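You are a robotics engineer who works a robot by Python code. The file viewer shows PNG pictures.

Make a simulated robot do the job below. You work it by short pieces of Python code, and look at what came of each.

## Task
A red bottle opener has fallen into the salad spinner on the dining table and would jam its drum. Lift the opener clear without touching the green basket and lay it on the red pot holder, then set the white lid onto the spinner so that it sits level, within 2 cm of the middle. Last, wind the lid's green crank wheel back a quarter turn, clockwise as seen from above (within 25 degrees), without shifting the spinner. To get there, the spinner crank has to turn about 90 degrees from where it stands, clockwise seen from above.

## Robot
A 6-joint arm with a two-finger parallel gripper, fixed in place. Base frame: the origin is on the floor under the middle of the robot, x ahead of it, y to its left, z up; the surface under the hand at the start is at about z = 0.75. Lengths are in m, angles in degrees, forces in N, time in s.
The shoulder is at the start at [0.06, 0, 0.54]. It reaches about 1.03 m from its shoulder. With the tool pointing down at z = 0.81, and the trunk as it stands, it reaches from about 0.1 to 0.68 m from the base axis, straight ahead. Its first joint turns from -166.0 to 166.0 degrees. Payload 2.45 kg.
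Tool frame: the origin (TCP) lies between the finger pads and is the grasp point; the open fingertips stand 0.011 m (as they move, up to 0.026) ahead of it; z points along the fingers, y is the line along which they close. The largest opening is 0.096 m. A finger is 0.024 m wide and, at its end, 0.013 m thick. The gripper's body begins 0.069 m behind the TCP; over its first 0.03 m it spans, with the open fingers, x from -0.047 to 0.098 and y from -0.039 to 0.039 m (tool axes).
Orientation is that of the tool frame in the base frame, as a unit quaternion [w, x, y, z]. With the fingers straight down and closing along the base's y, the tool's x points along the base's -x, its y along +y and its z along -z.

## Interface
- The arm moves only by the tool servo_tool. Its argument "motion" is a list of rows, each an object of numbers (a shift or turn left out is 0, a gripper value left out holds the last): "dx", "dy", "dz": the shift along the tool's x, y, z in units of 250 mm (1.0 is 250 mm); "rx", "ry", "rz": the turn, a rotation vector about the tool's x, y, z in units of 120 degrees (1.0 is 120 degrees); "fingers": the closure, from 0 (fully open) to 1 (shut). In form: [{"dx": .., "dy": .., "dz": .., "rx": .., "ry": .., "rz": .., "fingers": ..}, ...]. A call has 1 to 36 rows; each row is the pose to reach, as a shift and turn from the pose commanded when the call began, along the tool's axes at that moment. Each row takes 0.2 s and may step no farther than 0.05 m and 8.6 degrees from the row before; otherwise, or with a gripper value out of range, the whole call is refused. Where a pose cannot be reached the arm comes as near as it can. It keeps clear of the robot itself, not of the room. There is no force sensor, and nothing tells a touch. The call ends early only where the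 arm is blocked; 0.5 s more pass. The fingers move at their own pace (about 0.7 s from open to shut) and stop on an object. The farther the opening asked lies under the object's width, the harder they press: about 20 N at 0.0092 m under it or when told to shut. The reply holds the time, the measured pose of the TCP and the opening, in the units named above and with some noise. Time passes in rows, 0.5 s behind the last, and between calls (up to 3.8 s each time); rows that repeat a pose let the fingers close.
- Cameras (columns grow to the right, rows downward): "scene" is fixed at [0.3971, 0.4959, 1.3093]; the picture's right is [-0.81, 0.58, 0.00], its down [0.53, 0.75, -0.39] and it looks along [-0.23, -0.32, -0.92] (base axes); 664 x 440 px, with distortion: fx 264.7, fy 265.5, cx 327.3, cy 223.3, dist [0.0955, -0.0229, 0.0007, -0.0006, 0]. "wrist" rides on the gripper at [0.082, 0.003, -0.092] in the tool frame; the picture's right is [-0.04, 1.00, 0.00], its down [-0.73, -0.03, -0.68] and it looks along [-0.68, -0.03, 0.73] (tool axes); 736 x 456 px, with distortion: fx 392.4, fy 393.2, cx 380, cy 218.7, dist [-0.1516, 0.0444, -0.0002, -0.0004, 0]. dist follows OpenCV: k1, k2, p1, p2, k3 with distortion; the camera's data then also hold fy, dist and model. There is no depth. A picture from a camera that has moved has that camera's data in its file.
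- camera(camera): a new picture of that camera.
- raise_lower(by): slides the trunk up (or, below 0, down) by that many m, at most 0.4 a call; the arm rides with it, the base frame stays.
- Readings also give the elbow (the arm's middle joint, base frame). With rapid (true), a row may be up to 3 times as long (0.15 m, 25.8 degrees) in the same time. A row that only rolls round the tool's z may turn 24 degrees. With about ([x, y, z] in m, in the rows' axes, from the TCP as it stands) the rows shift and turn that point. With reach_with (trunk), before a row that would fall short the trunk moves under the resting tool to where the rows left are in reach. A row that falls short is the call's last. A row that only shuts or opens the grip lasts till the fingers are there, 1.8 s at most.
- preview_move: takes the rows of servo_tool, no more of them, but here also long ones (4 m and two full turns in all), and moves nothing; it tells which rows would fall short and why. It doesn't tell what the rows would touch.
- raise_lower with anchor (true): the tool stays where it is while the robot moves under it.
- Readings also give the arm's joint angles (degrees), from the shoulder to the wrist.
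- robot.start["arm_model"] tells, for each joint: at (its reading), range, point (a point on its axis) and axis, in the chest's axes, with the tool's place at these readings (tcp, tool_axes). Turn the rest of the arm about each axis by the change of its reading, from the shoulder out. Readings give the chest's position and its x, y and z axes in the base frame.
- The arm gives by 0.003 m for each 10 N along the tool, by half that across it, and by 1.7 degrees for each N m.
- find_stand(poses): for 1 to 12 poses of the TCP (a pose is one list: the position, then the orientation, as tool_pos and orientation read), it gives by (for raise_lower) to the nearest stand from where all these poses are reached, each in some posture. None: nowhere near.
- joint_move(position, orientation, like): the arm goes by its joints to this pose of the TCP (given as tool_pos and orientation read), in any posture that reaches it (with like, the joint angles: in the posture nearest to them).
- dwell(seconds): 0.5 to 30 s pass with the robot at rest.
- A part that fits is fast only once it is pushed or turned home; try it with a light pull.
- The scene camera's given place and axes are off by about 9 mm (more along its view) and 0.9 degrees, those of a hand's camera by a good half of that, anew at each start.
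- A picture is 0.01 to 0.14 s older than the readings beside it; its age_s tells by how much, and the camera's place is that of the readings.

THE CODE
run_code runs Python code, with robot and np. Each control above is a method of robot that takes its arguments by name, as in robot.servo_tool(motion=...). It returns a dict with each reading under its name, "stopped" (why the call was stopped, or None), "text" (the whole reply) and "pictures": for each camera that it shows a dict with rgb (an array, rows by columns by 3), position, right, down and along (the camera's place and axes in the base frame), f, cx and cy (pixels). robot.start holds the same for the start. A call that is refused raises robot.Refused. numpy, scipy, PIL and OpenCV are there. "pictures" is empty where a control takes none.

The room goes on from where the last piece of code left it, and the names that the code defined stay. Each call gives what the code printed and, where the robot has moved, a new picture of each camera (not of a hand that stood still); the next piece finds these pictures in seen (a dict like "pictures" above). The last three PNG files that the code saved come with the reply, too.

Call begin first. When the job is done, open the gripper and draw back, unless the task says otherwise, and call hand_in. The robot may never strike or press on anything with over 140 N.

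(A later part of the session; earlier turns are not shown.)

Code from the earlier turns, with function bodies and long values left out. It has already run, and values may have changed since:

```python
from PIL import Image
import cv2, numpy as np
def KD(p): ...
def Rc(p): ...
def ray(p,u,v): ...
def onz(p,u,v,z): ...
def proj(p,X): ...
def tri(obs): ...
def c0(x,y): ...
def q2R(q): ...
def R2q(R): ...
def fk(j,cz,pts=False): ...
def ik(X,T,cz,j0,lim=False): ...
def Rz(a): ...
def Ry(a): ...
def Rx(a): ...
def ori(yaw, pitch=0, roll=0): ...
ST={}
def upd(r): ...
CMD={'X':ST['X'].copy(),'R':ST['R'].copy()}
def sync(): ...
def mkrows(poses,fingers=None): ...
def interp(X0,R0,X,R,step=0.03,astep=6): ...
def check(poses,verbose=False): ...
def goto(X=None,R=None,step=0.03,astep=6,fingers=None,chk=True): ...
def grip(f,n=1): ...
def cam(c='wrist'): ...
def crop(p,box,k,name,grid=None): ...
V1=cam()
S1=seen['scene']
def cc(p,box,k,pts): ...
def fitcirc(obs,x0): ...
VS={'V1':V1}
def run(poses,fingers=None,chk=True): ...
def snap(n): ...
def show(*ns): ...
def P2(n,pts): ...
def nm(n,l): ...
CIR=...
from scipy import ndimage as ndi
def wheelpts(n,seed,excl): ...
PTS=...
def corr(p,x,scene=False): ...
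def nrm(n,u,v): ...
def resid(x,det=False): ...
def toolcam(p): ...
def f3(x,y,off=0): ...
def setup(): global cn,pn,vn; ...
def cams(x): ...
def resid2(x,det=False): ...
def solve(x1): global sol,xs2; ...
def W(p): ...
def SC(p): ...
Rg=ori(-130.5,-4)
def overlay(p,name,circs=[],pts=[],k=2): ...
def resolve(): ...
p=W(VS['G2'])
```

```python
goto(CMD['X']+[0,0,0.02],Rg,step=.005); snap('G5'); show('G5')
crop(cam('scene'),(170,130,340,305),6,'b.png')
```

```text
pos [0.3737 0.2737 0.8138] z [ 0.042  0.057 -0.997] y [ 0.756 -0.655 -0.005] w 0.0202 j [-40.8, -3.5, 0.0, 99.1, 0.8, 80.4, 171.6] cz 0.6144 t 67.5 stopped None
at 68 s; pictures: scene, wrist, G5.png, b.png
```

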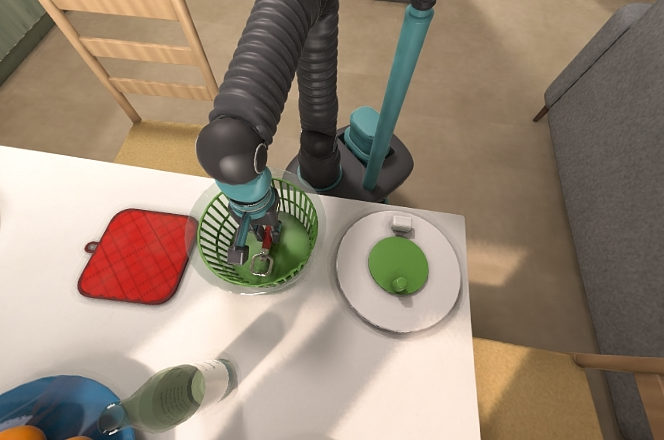

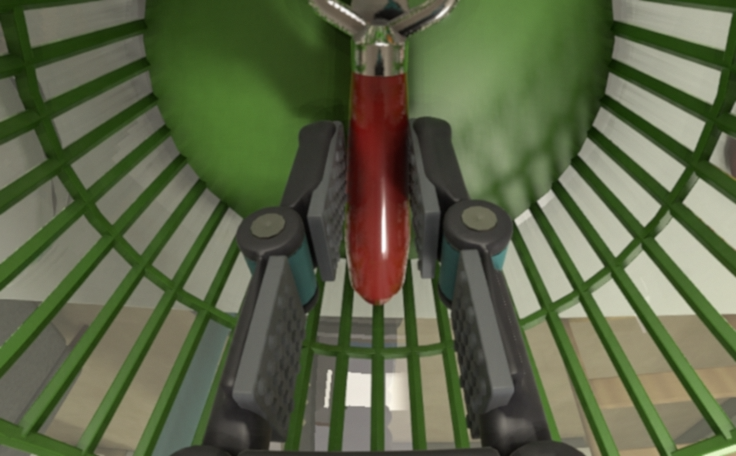

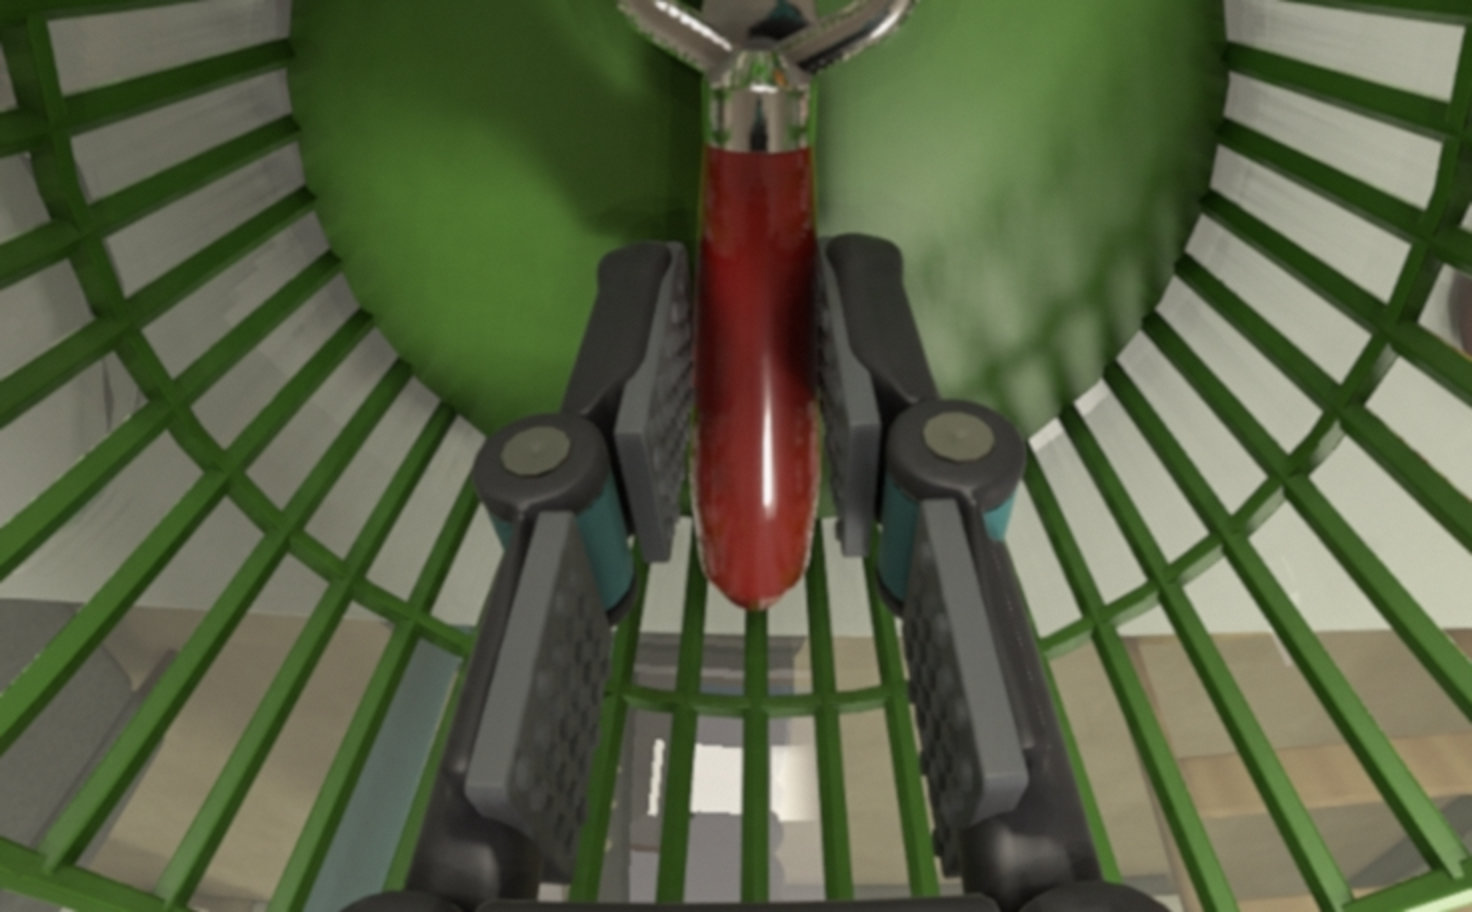

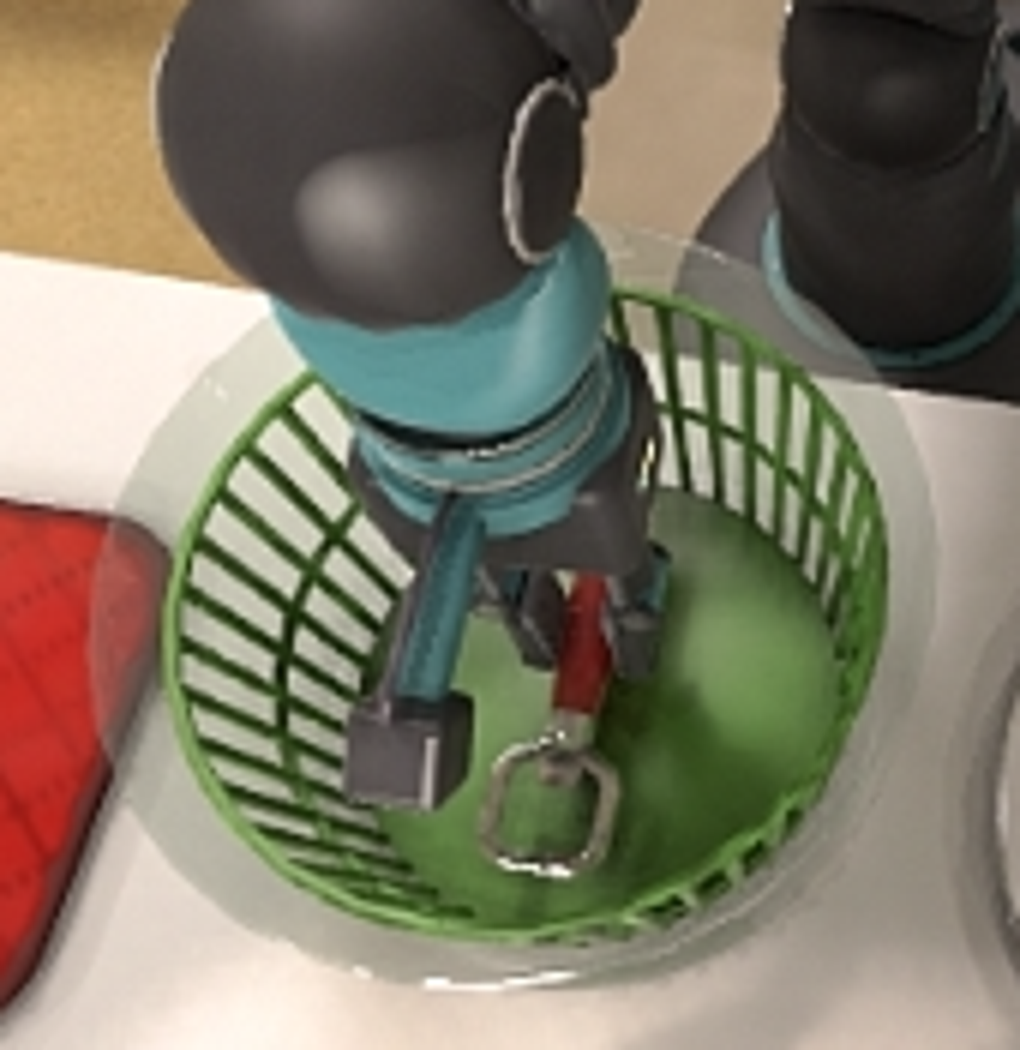

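```python
goto([CMD['X'][0],CMD['X'][1],0.965],Rg,step=.015)
def redmask(p,seed):
    im=p['rgb'].astype(float);m=(im[...,0]>1.35*im[...,1])&(im[...,0]>40)
    m=ndi.binary_opening(ndi.binary_fill_holes(m),iterations=3);lab,_=ndi.label(m);return lab==lab[seed[1],seed[0]]
m=redmask(S1,(140,255));c=max(cv2.findContours(m.astype(np.uint8),cv2.RETR_EXTERNAL,cv2.CHAIN_APPROX_NONE)[0],key=len)[:,0]
Pp=np.array([onz(SC(S1),u,v,.757)[:2] for u,v in c]);print(cv2.minAreaRect((Pp*1000).astype(np.float32)))
for z in [.752,.757,.762]:
    print(z,[onz(W(V1),u,v,z)[:2] for u,v in [(92,100),(180,75),(280,180)]])
print(ik(np.array([.60,.137,.79]),ori(-153,-4),ST['cz'],ST['j']),ik(np.array([.60,.137,.93]),ori(-153,-4),ST['cz'],ST['j']))
```

```text
pos [0.3731 0.2739 0.9648] z [ 0.042  0.057 -0.997] y [ 0.756 -0.655 -0.005] w 0.0202 j [-40.6, 0.8, 0.0, 71.4, 0.8, 103.8, 171.7] cz 0.6144 t 71.0 stopped None
((608.9819946289062, 136.52337646484375), (190.71640014648438, 208.6640625), 46.280853271484375)
0.752 [array([0.6409, 0.0485]), array([0.5441, 0.0678]), array([0.5227, 0.2047])]
0.757 [array([0.6362, 0.048 ]), array([0.5409, 0.067 ]), array([0.5198, 0.2018])]
0.762 [array([0.6315, 0.0475]), array([0.5377, 0.0663]), array([0.5169, 0.199 ])]
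(array([-13.9,  16.4,   0. ,  78.2,   0.9,  81.5, 166.8]), 0.0) (array([-13.9,  22.1,   0. ,  48.3,   0.9, 105.7, 167.2]), 0.0)
at 71 s; pictures: scene, wrist
```

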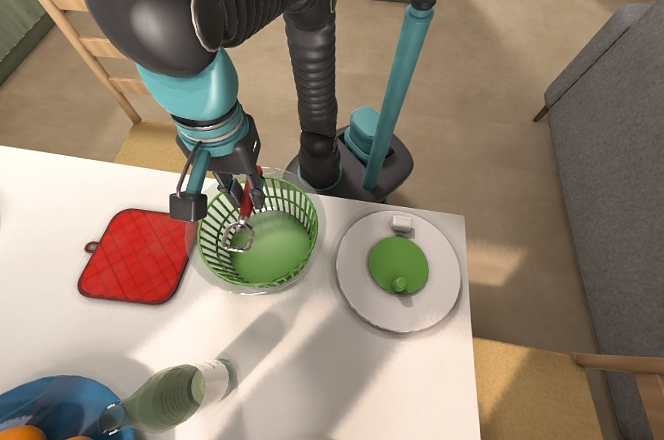

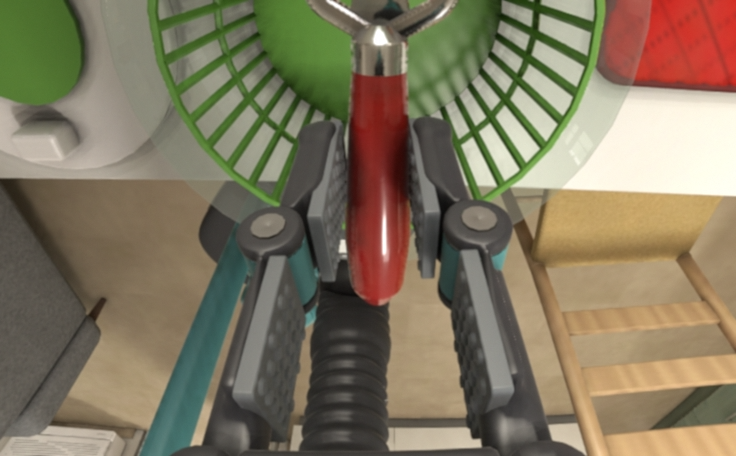

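```python
Rp=ori(-153,-4)
goto([0.52,0.19,0.955],ori(-145,-4),step=.02)
goto([0.597,0.134,0.92],Rp,step=.02); snap('P0')
goto([0.597,0.134,0.86],Rp,step=.015); snap('P1')
goto([0.597,0.134,0.812],Rp,step=.012); snap('P2')
show('P1','P2')
```

```text
pos [0.5178 0.1881 0.9535] z [ 0.059  0.046 -0.997] y [ 0.571 -0.821 -0.004] w 0.0202 j [-21.8, 12.8, 0.0, 58.2, 1.1, 105.1, 167.3] cz 0.6144 t 73.7 stopped None
deviation [-0.0022 -0.0019 -0.0015] 0.3854745733459817
pos [0.5944 0.1337 0.9184] z [ 0.059  0.037 -0.998] y [ 0.454 -0.891 -0.006] w 0.0202 j [-13.4, 20.0, 0.0, 53.4, 1.3, 102.7, 166.8] cz 0.6144 t 75.7 stopped None
deviation [-0.0026 -0.0003 -0.0016] 0.34631683451776163
pos [0.5944 0.132  0.8574] z [ 0.06   0.039 -0.997] y [ 0.454 -0.891 -0.007] w 0.0202 j [-13.3, 16.7, 0.0, 67.7, 1.3, 91.7, 166.5] cz 0.6144 t 77.8 stopped None
deviation [-0.0026 -0.002  -0.0026] 0.44311039174264794
pos [0.5955 0.1333 0.8103] z [ 0.06   0.039 -0.997] y [ 0.454 -0.891 -0.007] w 0.0202 j [-13.3, 15.8, 0.0, 76.0, 1.3, 84.3, 166.3] cz 0.6144 t 79.8 stopped None
at 80 s; pictures: scene, wrist, P1.png, P2.png
```

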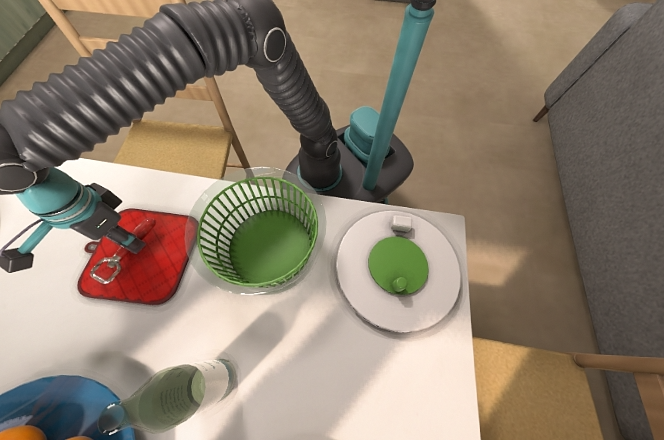

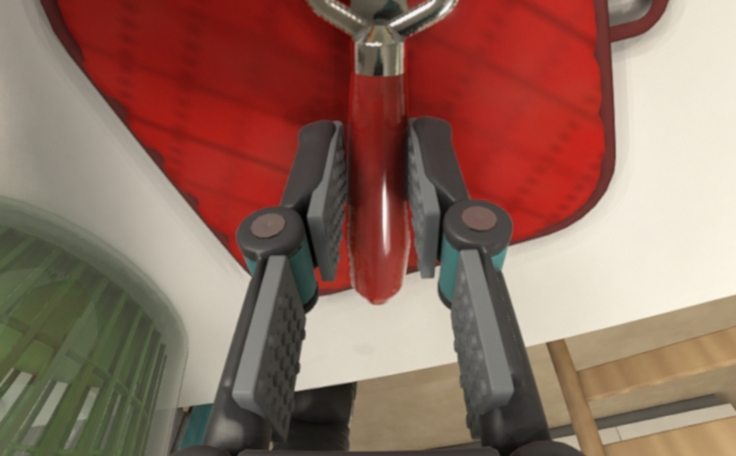

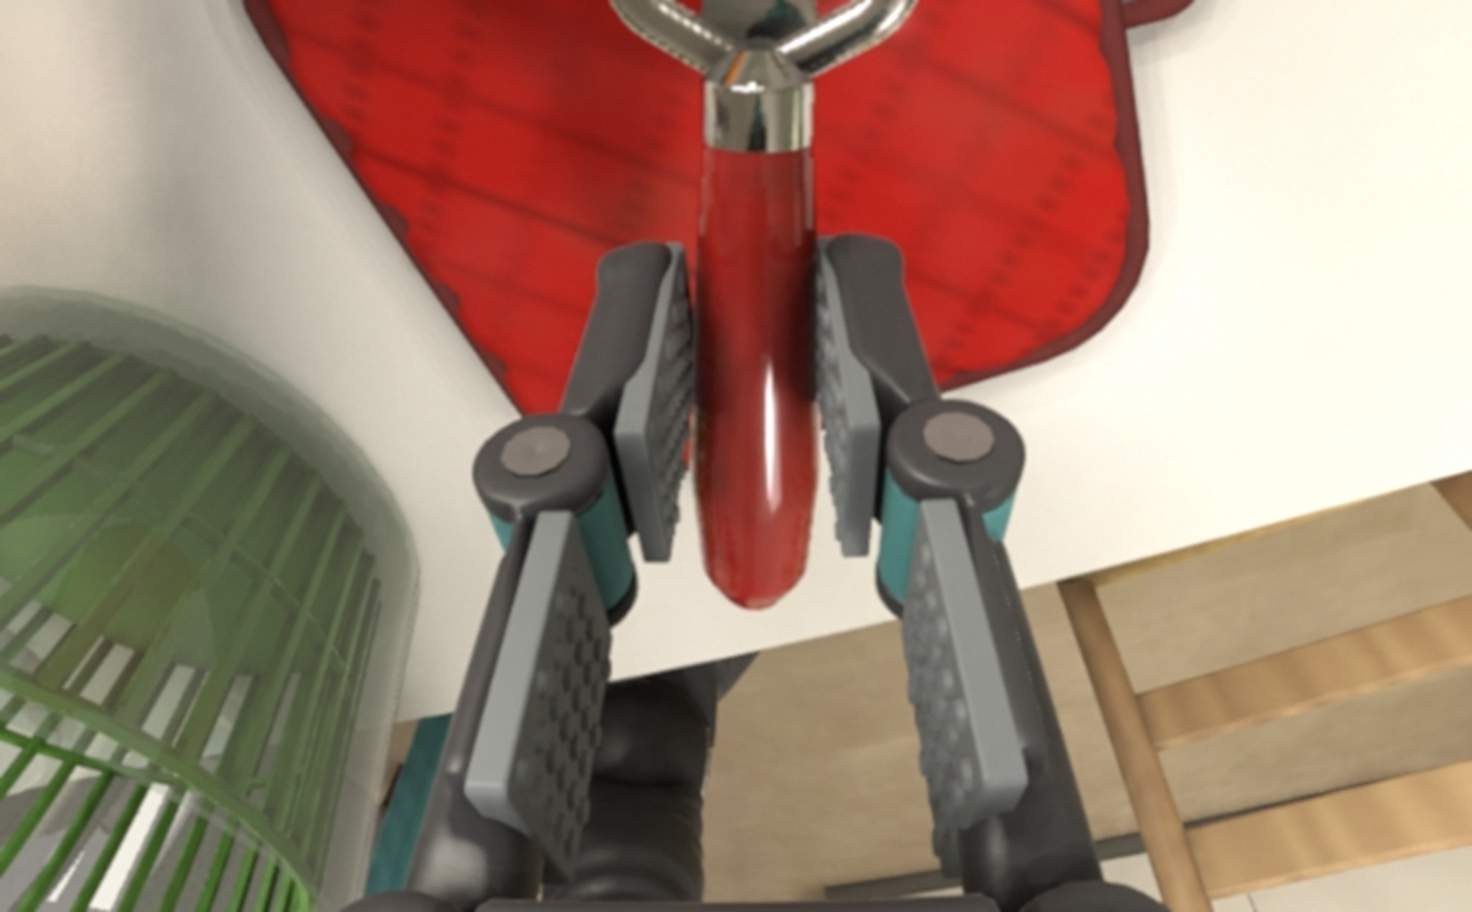

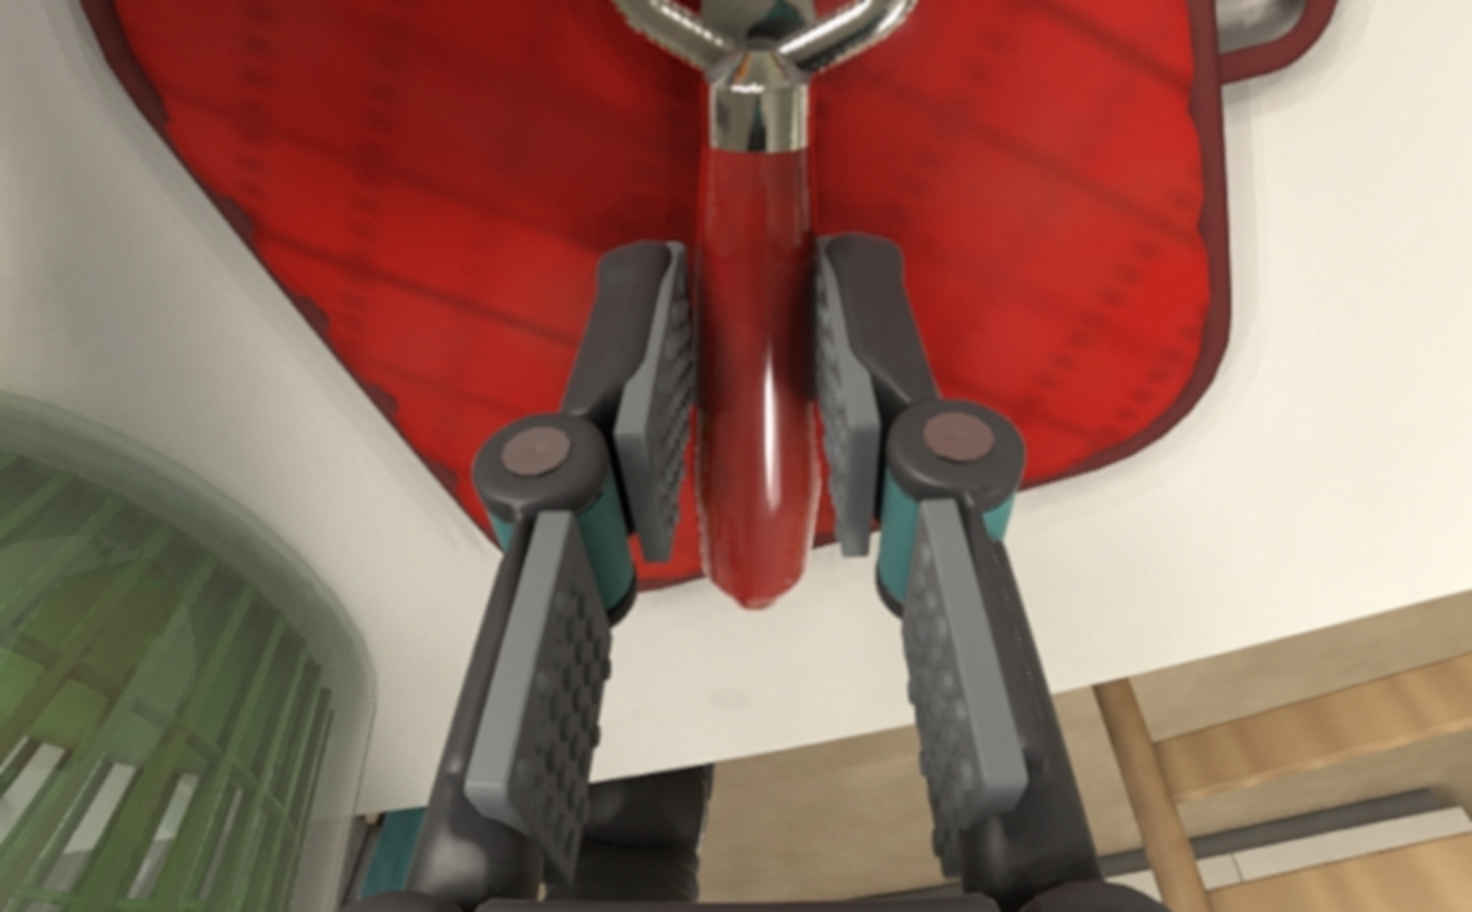

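```python
def ortho(p,x0,x1,y0,y1,z,res=0.0005):
    xs_=np.arange(x0,x1,res);ys_=np.arange(y0,y1,res)
    G=np.stack(np.meshgrid(xs_,ys_[::-1]),-1);X=np.c_[G.reshape(-1,2),np.full(G.shape[0]*G.shape[1],z)]
    uv=proj(p,X).reshape(G.shape).astype(np.float32)
    Y=(X-p['position'])@Rc(p);bad=((Y[:,2]<0.02)|(np.hypot(Y[:,0],Y[:,1])>1.6*Y[:,2])).reshape(G.shape[:2]);uv[bad]=-10
    return cv2.remap(p['rgb'],uv[...,0],uv[...,1],cv2.INTER_CUBIC)
for (a,b) in [((352,152),(254,250)),((408,232),(328,330)),((1115,150),(1199,228)),((1128,27),(1225,84)),((457,303),(396,410)),((289,58),(165,125))]:
    print(tri([(W(VS['P1']),a[0]/2,a[1]/2),(W(VS['P2']),b[0]/2,b[1]/2)]))
ims=[ortho(p,.46,.76,0,.28,.758) for p in [SC(S1),W(V1),W(VS['P2'])]]
Image.fromarray(np.hstack(ims)).save('a.png')
```

```text
(array([0.569 , 0.2186, 0.7769]), [array([1.5, 1.5]), array([-2.1, -1.8])])
(array([0.5497, 0.2061, 0.7681]), [array([-0.1, -0. ]), array([0.1, 0.1])])
(array([0.6375, 0.0541, 0.7549]), [array([ 0., -0.]), array([-0.,  0.])])
(array([0.6619, 0.0707, 0.7571]), [array([-0.4,  0.7]), array([ 0.6, -0.8])])
(array([0.5334, 0.1905, 0.7661]), [array([0.3, 0.2]), array([-0.4, -0.2])])
(array([0.5811, 0.2395, 0.7682]), [array([0.2, 0.3]), array([-0.3, -0.3])])
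at 80 s; pictures: a.png
```

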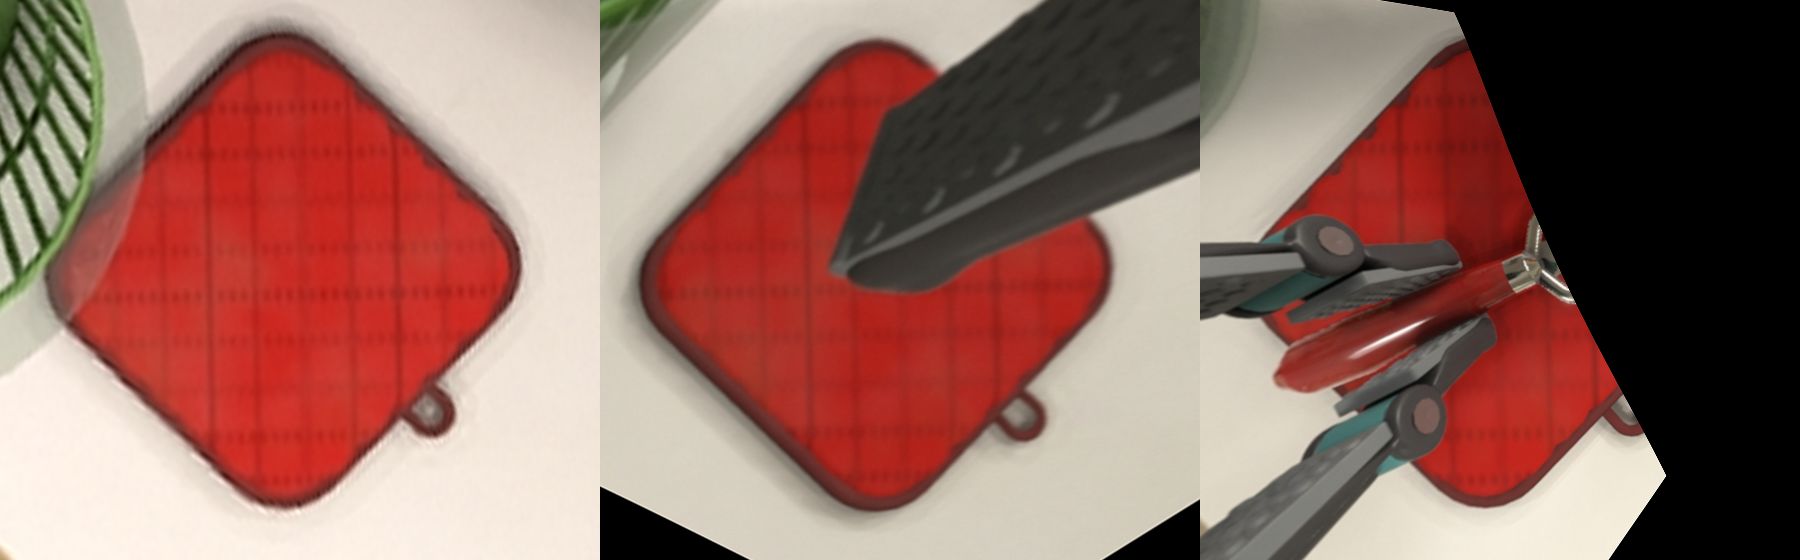

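```python
def avgpos(n=3):
    return np.mean([robot.dwell(seconds=0.5)['tool_pos'] for _ in range(n)],0)
CMD['X']=avgpos();print(CMD['X'])
goto([0.590,0.138,0.80],Rp,step=.006)
goto([0.590,0.138,0.791],Rp,step=.003); snap('P3'); show('P3'); print(VS['P3']['X'])
```

```text
[0.5953 0.1333 0.8106]
pos [0.5903 0.1363 0.7991] z [ 0.061  0.037 -0.997] y [ 0.454 -0.891 -0.006] w 0.0202 j [-13.9, 15.0, 0.0, 78.7, 1.3, 82.4, 166.8] cz 0.6144 t 83.2 stopped None
pos [0.5903 0.1371 0.7912] z [ 0.059  0.039 -0.998] y [ 0.454 -0.891 -0.008] w 0.0202 j [-14.0, 15.1, 0.0, 80.0, 1.3, 81.0, 166.9] cz 0.6144 t 84.7 stopped None
[0.5903 0.1371 0.7913]
at 85 s; pictures: scene, wrist, P3.png
```

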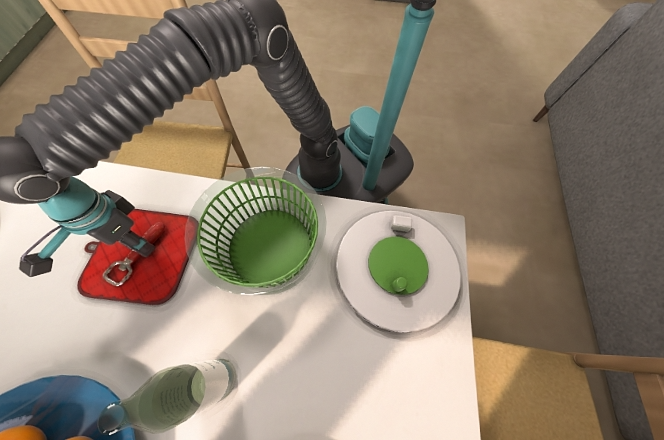

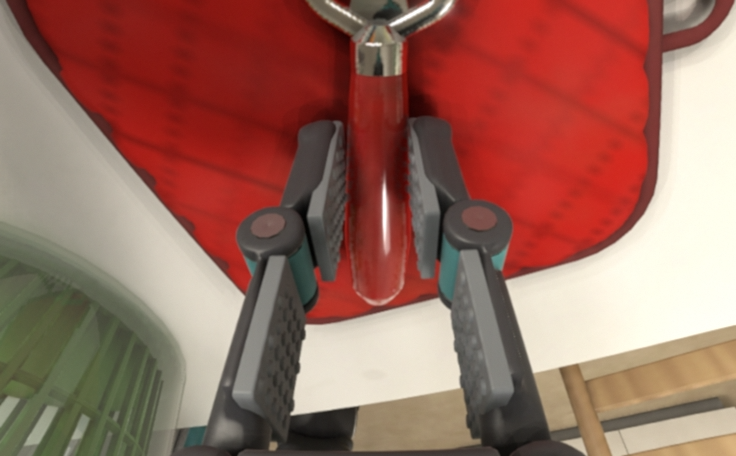

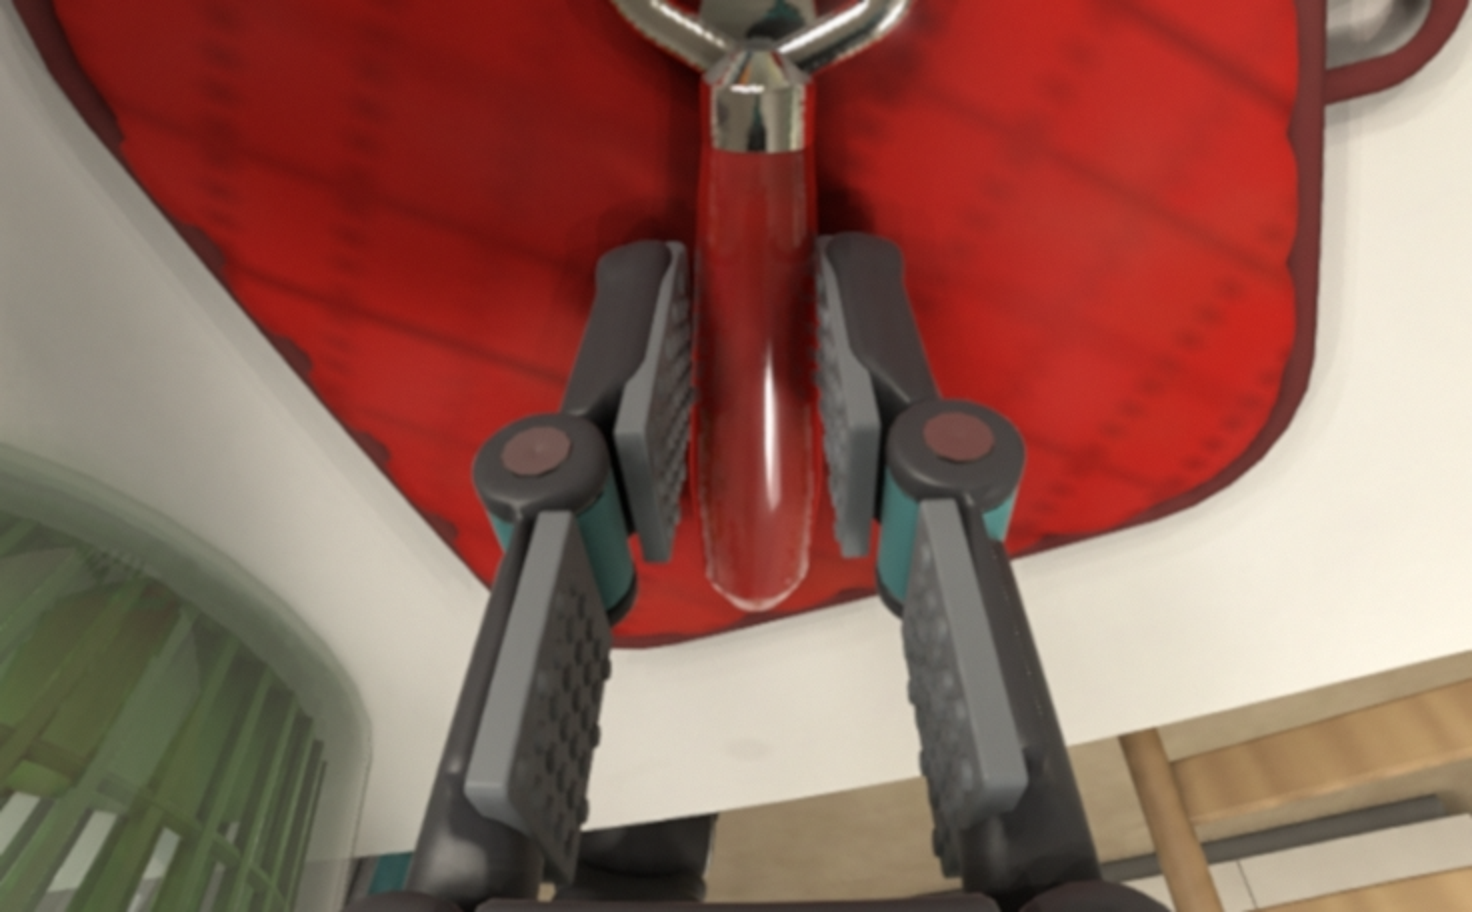

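```python
grip(0.74); grip(0.55); snap('P4')
goto(CMD['X']+[0,0,0.04],Rp,step=.012)
goto([0.585,0.138,0.94],Rp,step=.025)
show('P4')
```

```text
pos [0.5903 0.1372 0.7912] z [ 0.059  0.037 -0.998] y [ 0.454 -0.891 -0.006] w 0.0252 j [-14.0, 15.1, 0.0, 80.0, 1.3, 81.1, 166.9] cz 0.6144 t 86.0 stopped None
pos [0.5904 0.1373 0.7911] z [ 0.059  0.037 -0.998] y [ 0.454 -0.891 -0.006] w 0.0429 j [-14.0, 15.1, 0.0, 80.0, 1.3, 81.0, 166.9] cz 0.6144 t 86.8 stopped None
pos [0.5898 0.1367 0.8304] z [ 0.059  0.037 -0.998] y [ 0.454 -0.891 -0.006] w 0.0429 j [-13.9, 15.5, 0.0, 73.6, 1.2, 87.1, 166.9] cz 0.6144 t 89.0 stopped None
pos [0.5857 0.1371 0.9403] z [ 0.059  0.037 -0.998] y [ 0.452 -0.892 -0.006] w 0.0429 j [-14.1, 20.2, 0.0, 49.8, 1.3, 106.2, 167.5] cz 0.6144 t 90.8 stopped None
at 91 s; pictures: scene, wrist, P4.png
```

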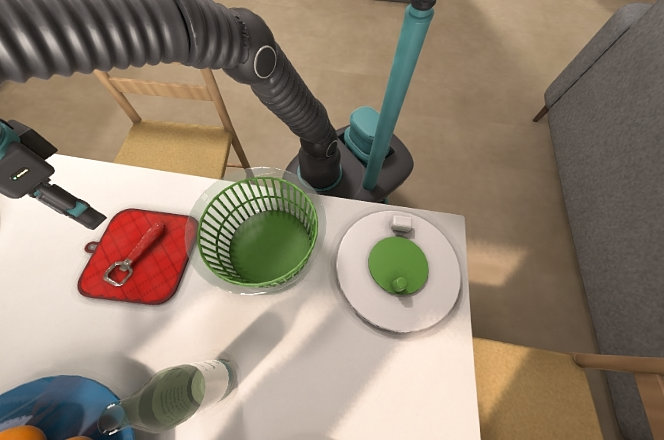

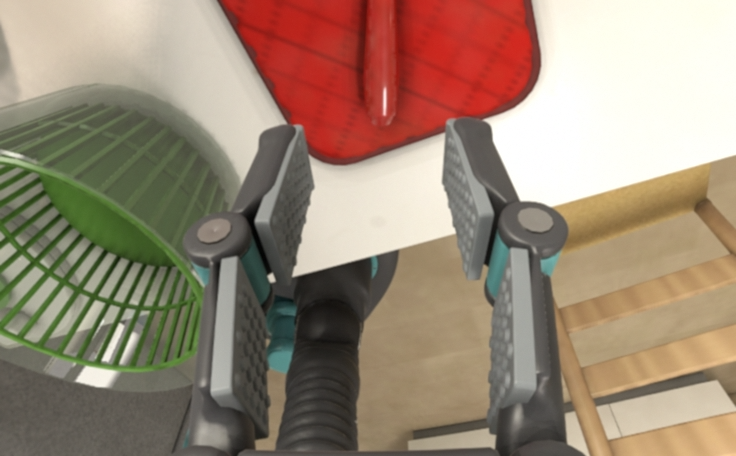

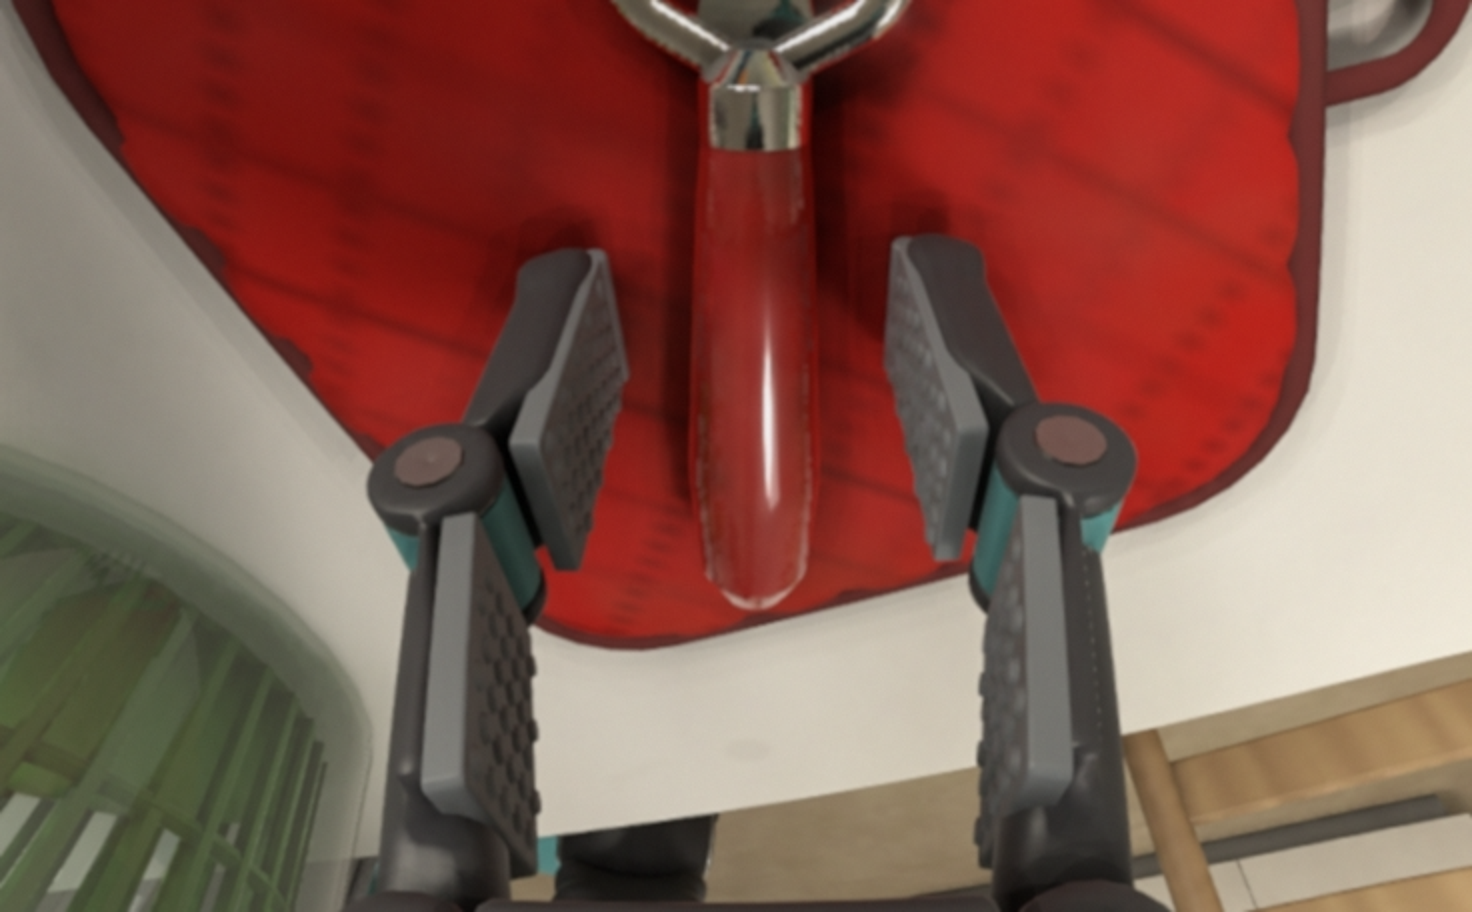

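```python
crop(V1,(600,160,736,270),9,'a.png')
a=[Image.fromarray(VS[n]['rgb']).crop(b).resize((600,600),Image.BICUBIC) for n,b in [('L1',(425,10,525,110)),('L2',(230,5,330,105)),('L3',(210,145,310,245)),('L1',(380,170,480,270)),('L2',(395,130,495,230)),('L3',(365,45,465,145))]]
Image.fromarray(np.vstack([np.hstack(a[:3]),np.hstack(a[3:])])).save('b.png')
print('block top',tri([(W(VS['L1']),950/2,143/2),(W(VS['L2']),548/2,133/2),(W(VS['L3']),510/2,408/2),(W(VS['L4']),1007/2,372/2)]))
print('knob base',tri([(W(VS['L1']),859/2,415/2),(W(VS['L2']),884/2,330/2),(W(VS['L3']),825/2,168/2),(W(VS['L4']),688/2,364/2)]))
print('bottle',tri([(W(VS['A']),742/2,568/2),(W(VS['L2']),780/2,730/2),(W(VS['E']),255/2,315/2)]))
```

```text
block top (array([0.1312, 0.4132, 0.7958]), [array([ 2.7, -3.5]), array([ 3. , -0.6]), array([5. , 1.7]), array([0.6, 1.7])])
knob base (array([0.2234, 0.5074, 0.7785]), [array([-0.3, -0.1]), array([-0.1,  1. ]), array([-1.4, -0.8]), array([-0.1, -0.1])])
bottle (array([0.5839, 0.4393, 0.7491]), [array([-2.2, -0.3]), array([ 0.5, -0.6]), array([0.8, 2.3])])
at 91 s; pictures: a.png, b.png
```

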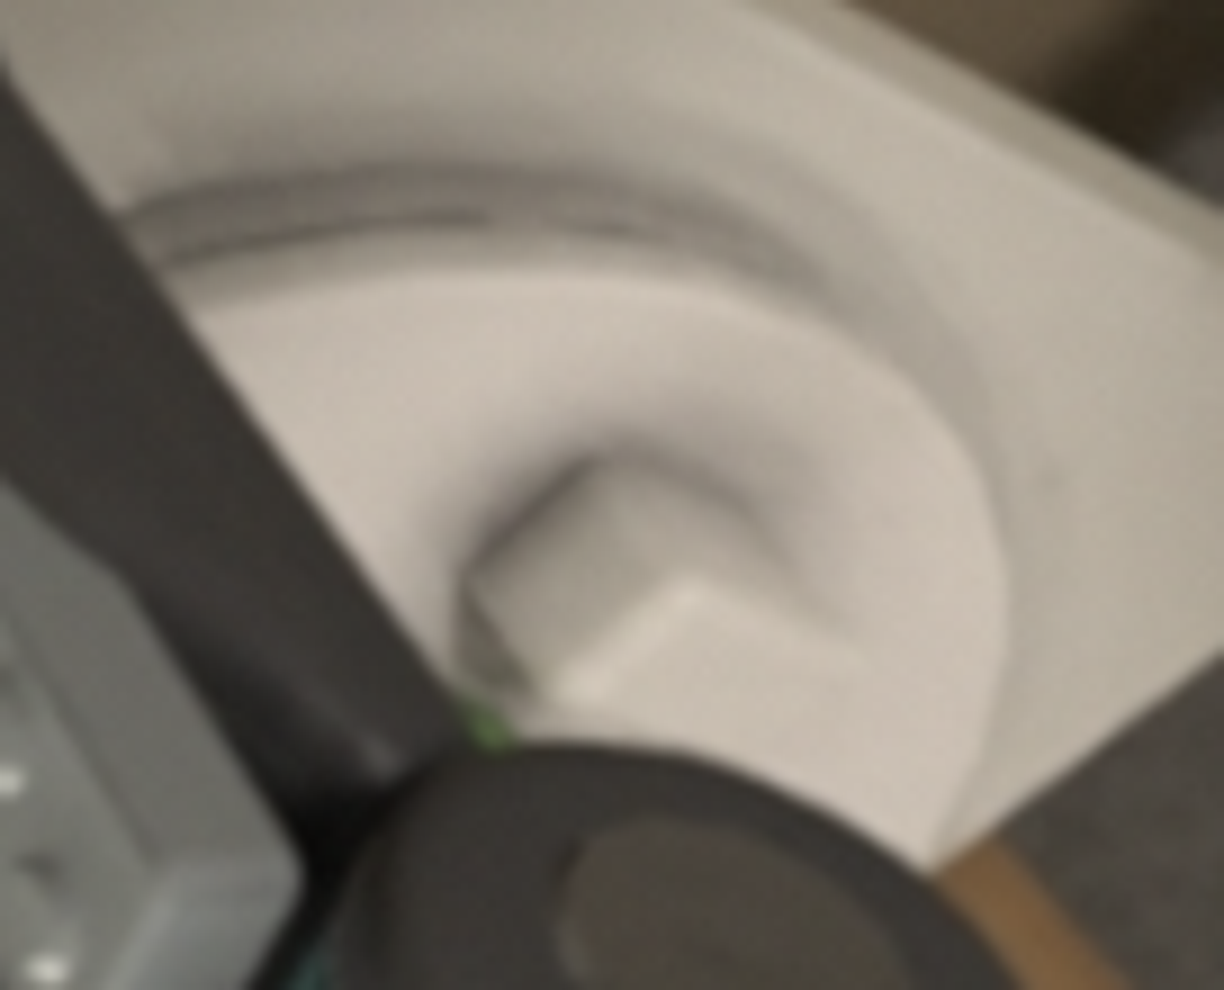

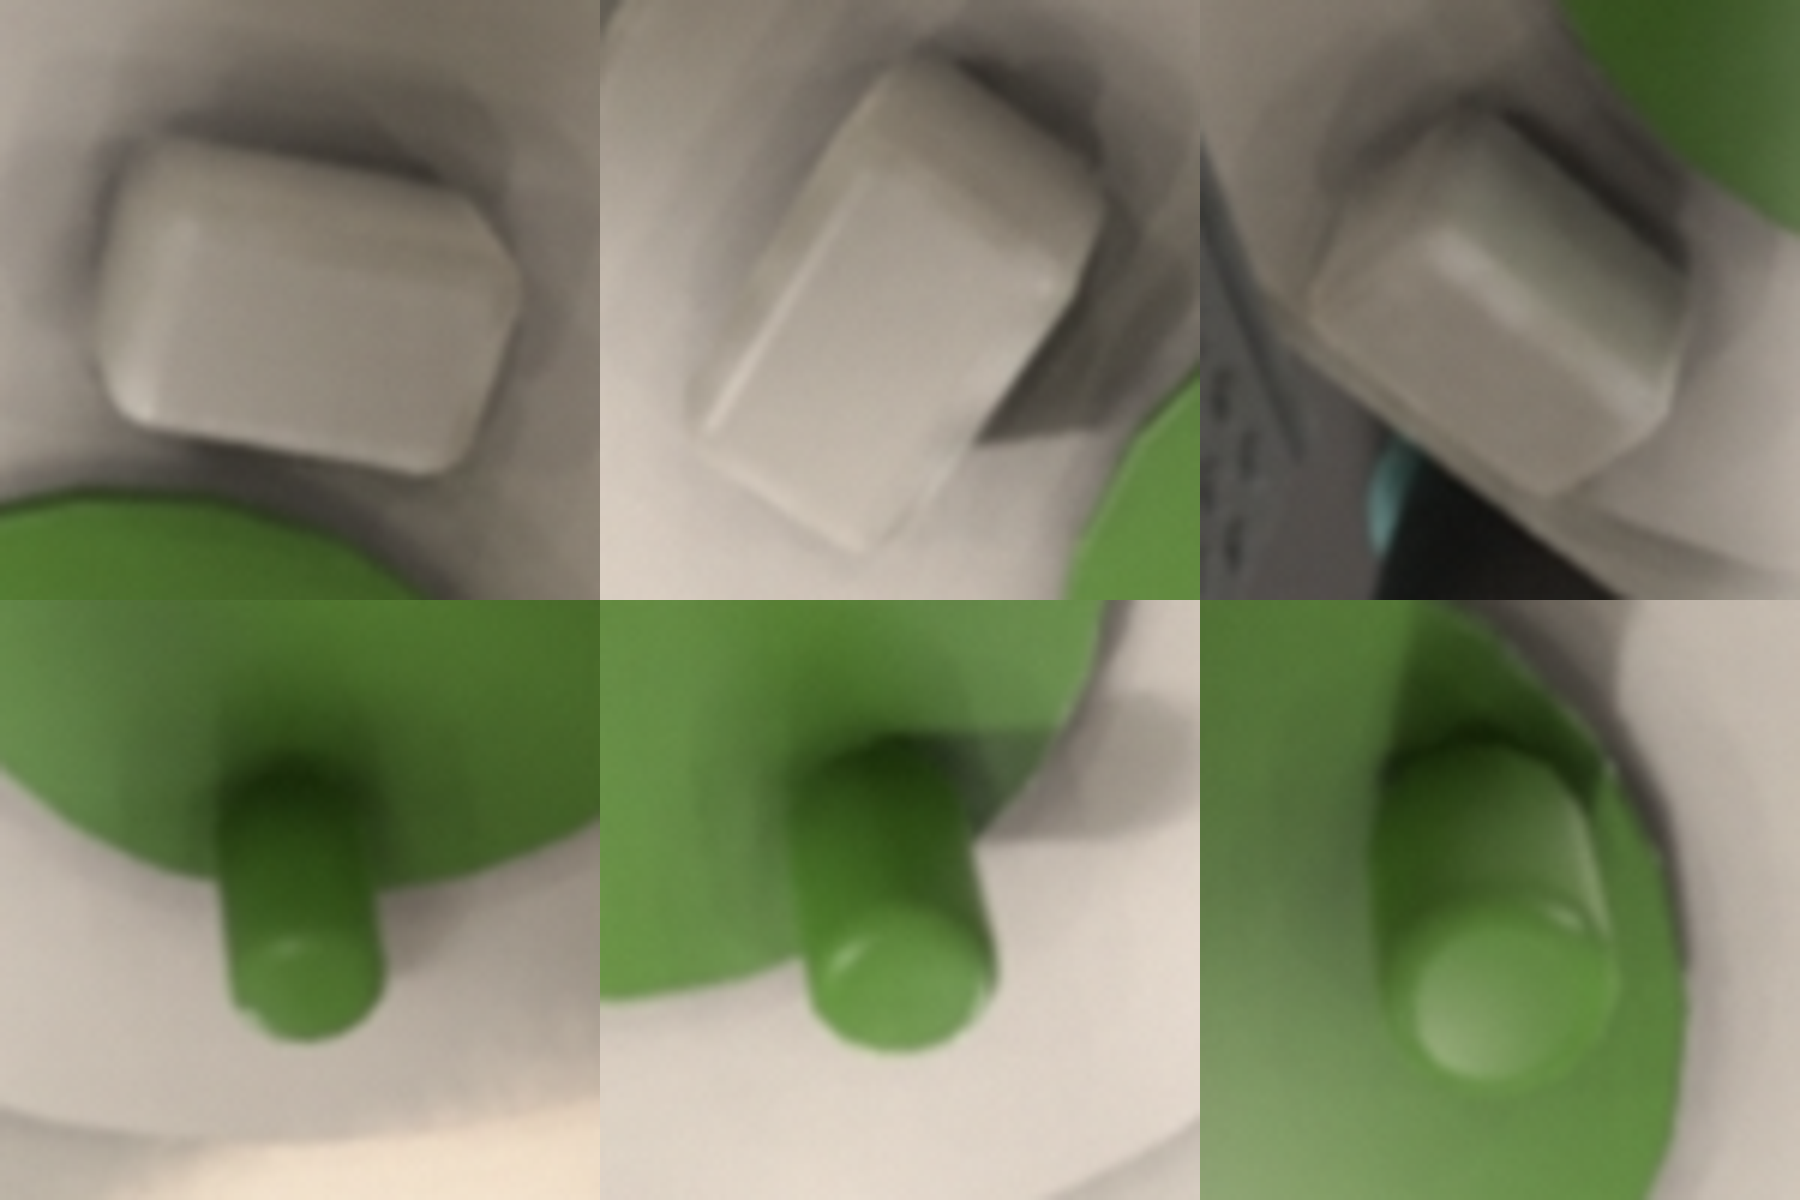

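```python
goto([0.48,0.17,0.975],ori(-120,-4),step=.03)
goto([0.34,0.34,0.975],ori(-70),step=.03); snap('K0')
Rk=ori(-45)
goto([0.2236,0.506,0.93],Rk,step=.03)
goto([0.2236,0.506,0.87],Rk,step=.015); snap('K1')
LC=[xs2[24:28],xs2[28:32]]
overlay(W(VS['K1']),'K1.png',LC+[xs2[20:24]],[[0.2236,0.506,0.81],[0.2236,0.506,0.778]])
```

```text
pos [0.4811 0.1685 0.9762] z [ 0.039  0.064 -0.997] y [ 0.867 -0.499  0.002] w 0.0429 j [-20.6, 7.9, 0.0, 61.1, 2.8, 107.6, 141.5] cz 0.6144 t 92.7 stopped None
pos [0.3408 0.3408 0.976 ] z [ 0.001  0.004 -1.   ] y [0.941 0.337 0.002] w 0.0429 j [-50.6, 7.9, 0.0, 61.0, 0.0, 110.9, 120.9] cz 0.6144 t 95.3 stopped None
pos [0.227  0.5067 0.9351] z [-0.002  0.001 -1.   ] y [ 0.712  0.702 -0.001] w 0.0429 j [-71.9, 20.6, 0.0, 50.1, 0.0, 109.3, 117.3] cz 0.6144 t 98.1 stopped None
deviation [0.0034 0.0007 0.0051] 0.406002452263504
pos [0.226  0.5077 0.8718] z [-0.004  0.002 -1.   ] y [ 0.712  0.702 -0.002] w 0.0429 j [-71.9, 16.7, 0.0, 65.6, 0.1, 97.7, 117.3] cz 0.6144 t 99.8 stopped None
deviation [0.0024 0.0017 0.0018] 0.4518793858111294
at 100 s; pictures: scene, wrist, K1.png
```

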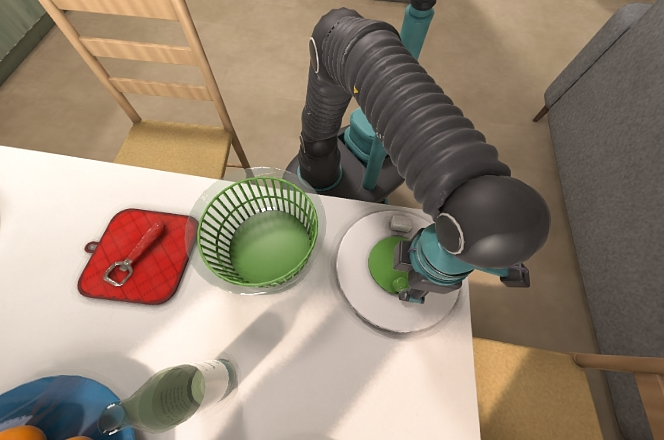

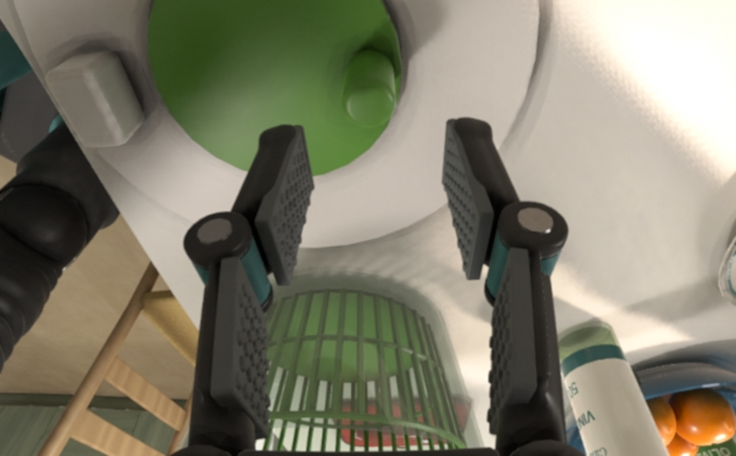

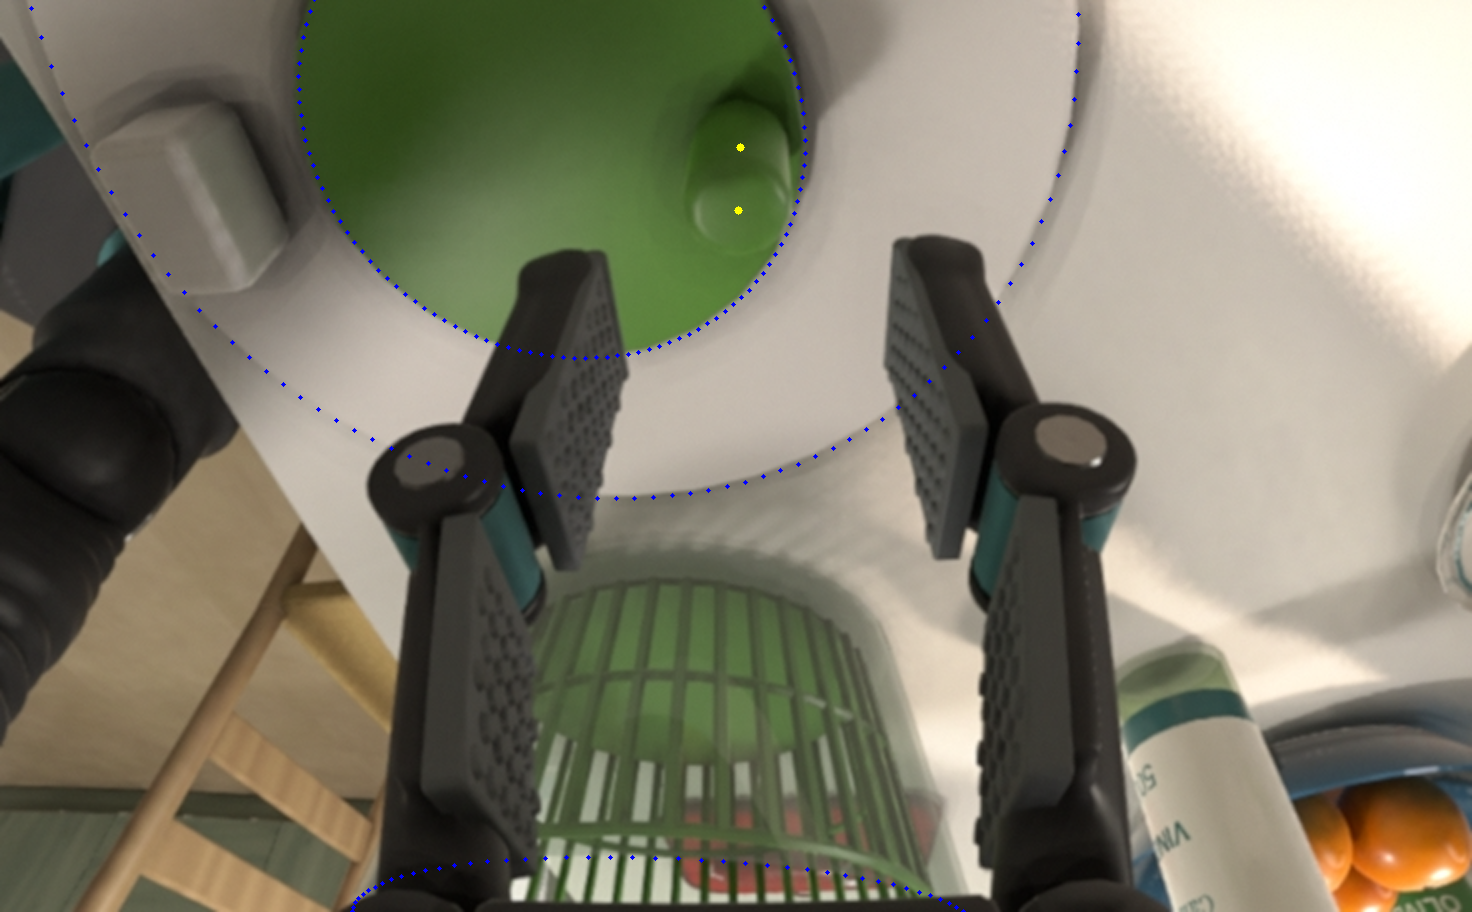

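```python
CMD['X']=avgpos();print(CMD['X'])
goto([0.2236,0.5062,0.83],Rk,step=.012)
goto([0.2236,0.5062,0.8075],Rk,step=.005); snap('K2');print(VS['K2']['X'])
overlay(W(VS['K2']),'K2.png',LC,[[0.2236,0.506,0.81],[0.2236,0.506,0.778]])
```

```text
[0.2258 0.5076 0.8723]
pos [0.222  0.5056 0.8287] z [-0.004  0.002 -1.   ] y [ 0.712  0.702 -0.002] w 0.0429 j [-72.1, 15.2, 0.0, 74.2, 0.1, 90.6, 117.5] cz 0.6144 t 103.4 stopped None
pos [0.2239 0.5055 0.807 ] z [-0.004  0.002 -1.   ] y [ 0.712  0.702 -0.002] w 0.0429 j [-72.0, 14.9, 0.0, 77.8, 0.1, 87.2, 117.5] cz 0.6144 t 105.2 stopped None
[0.2238 0.5055 0.807 ]
at 106 s; pictures: scene, wrist, K2.png
```

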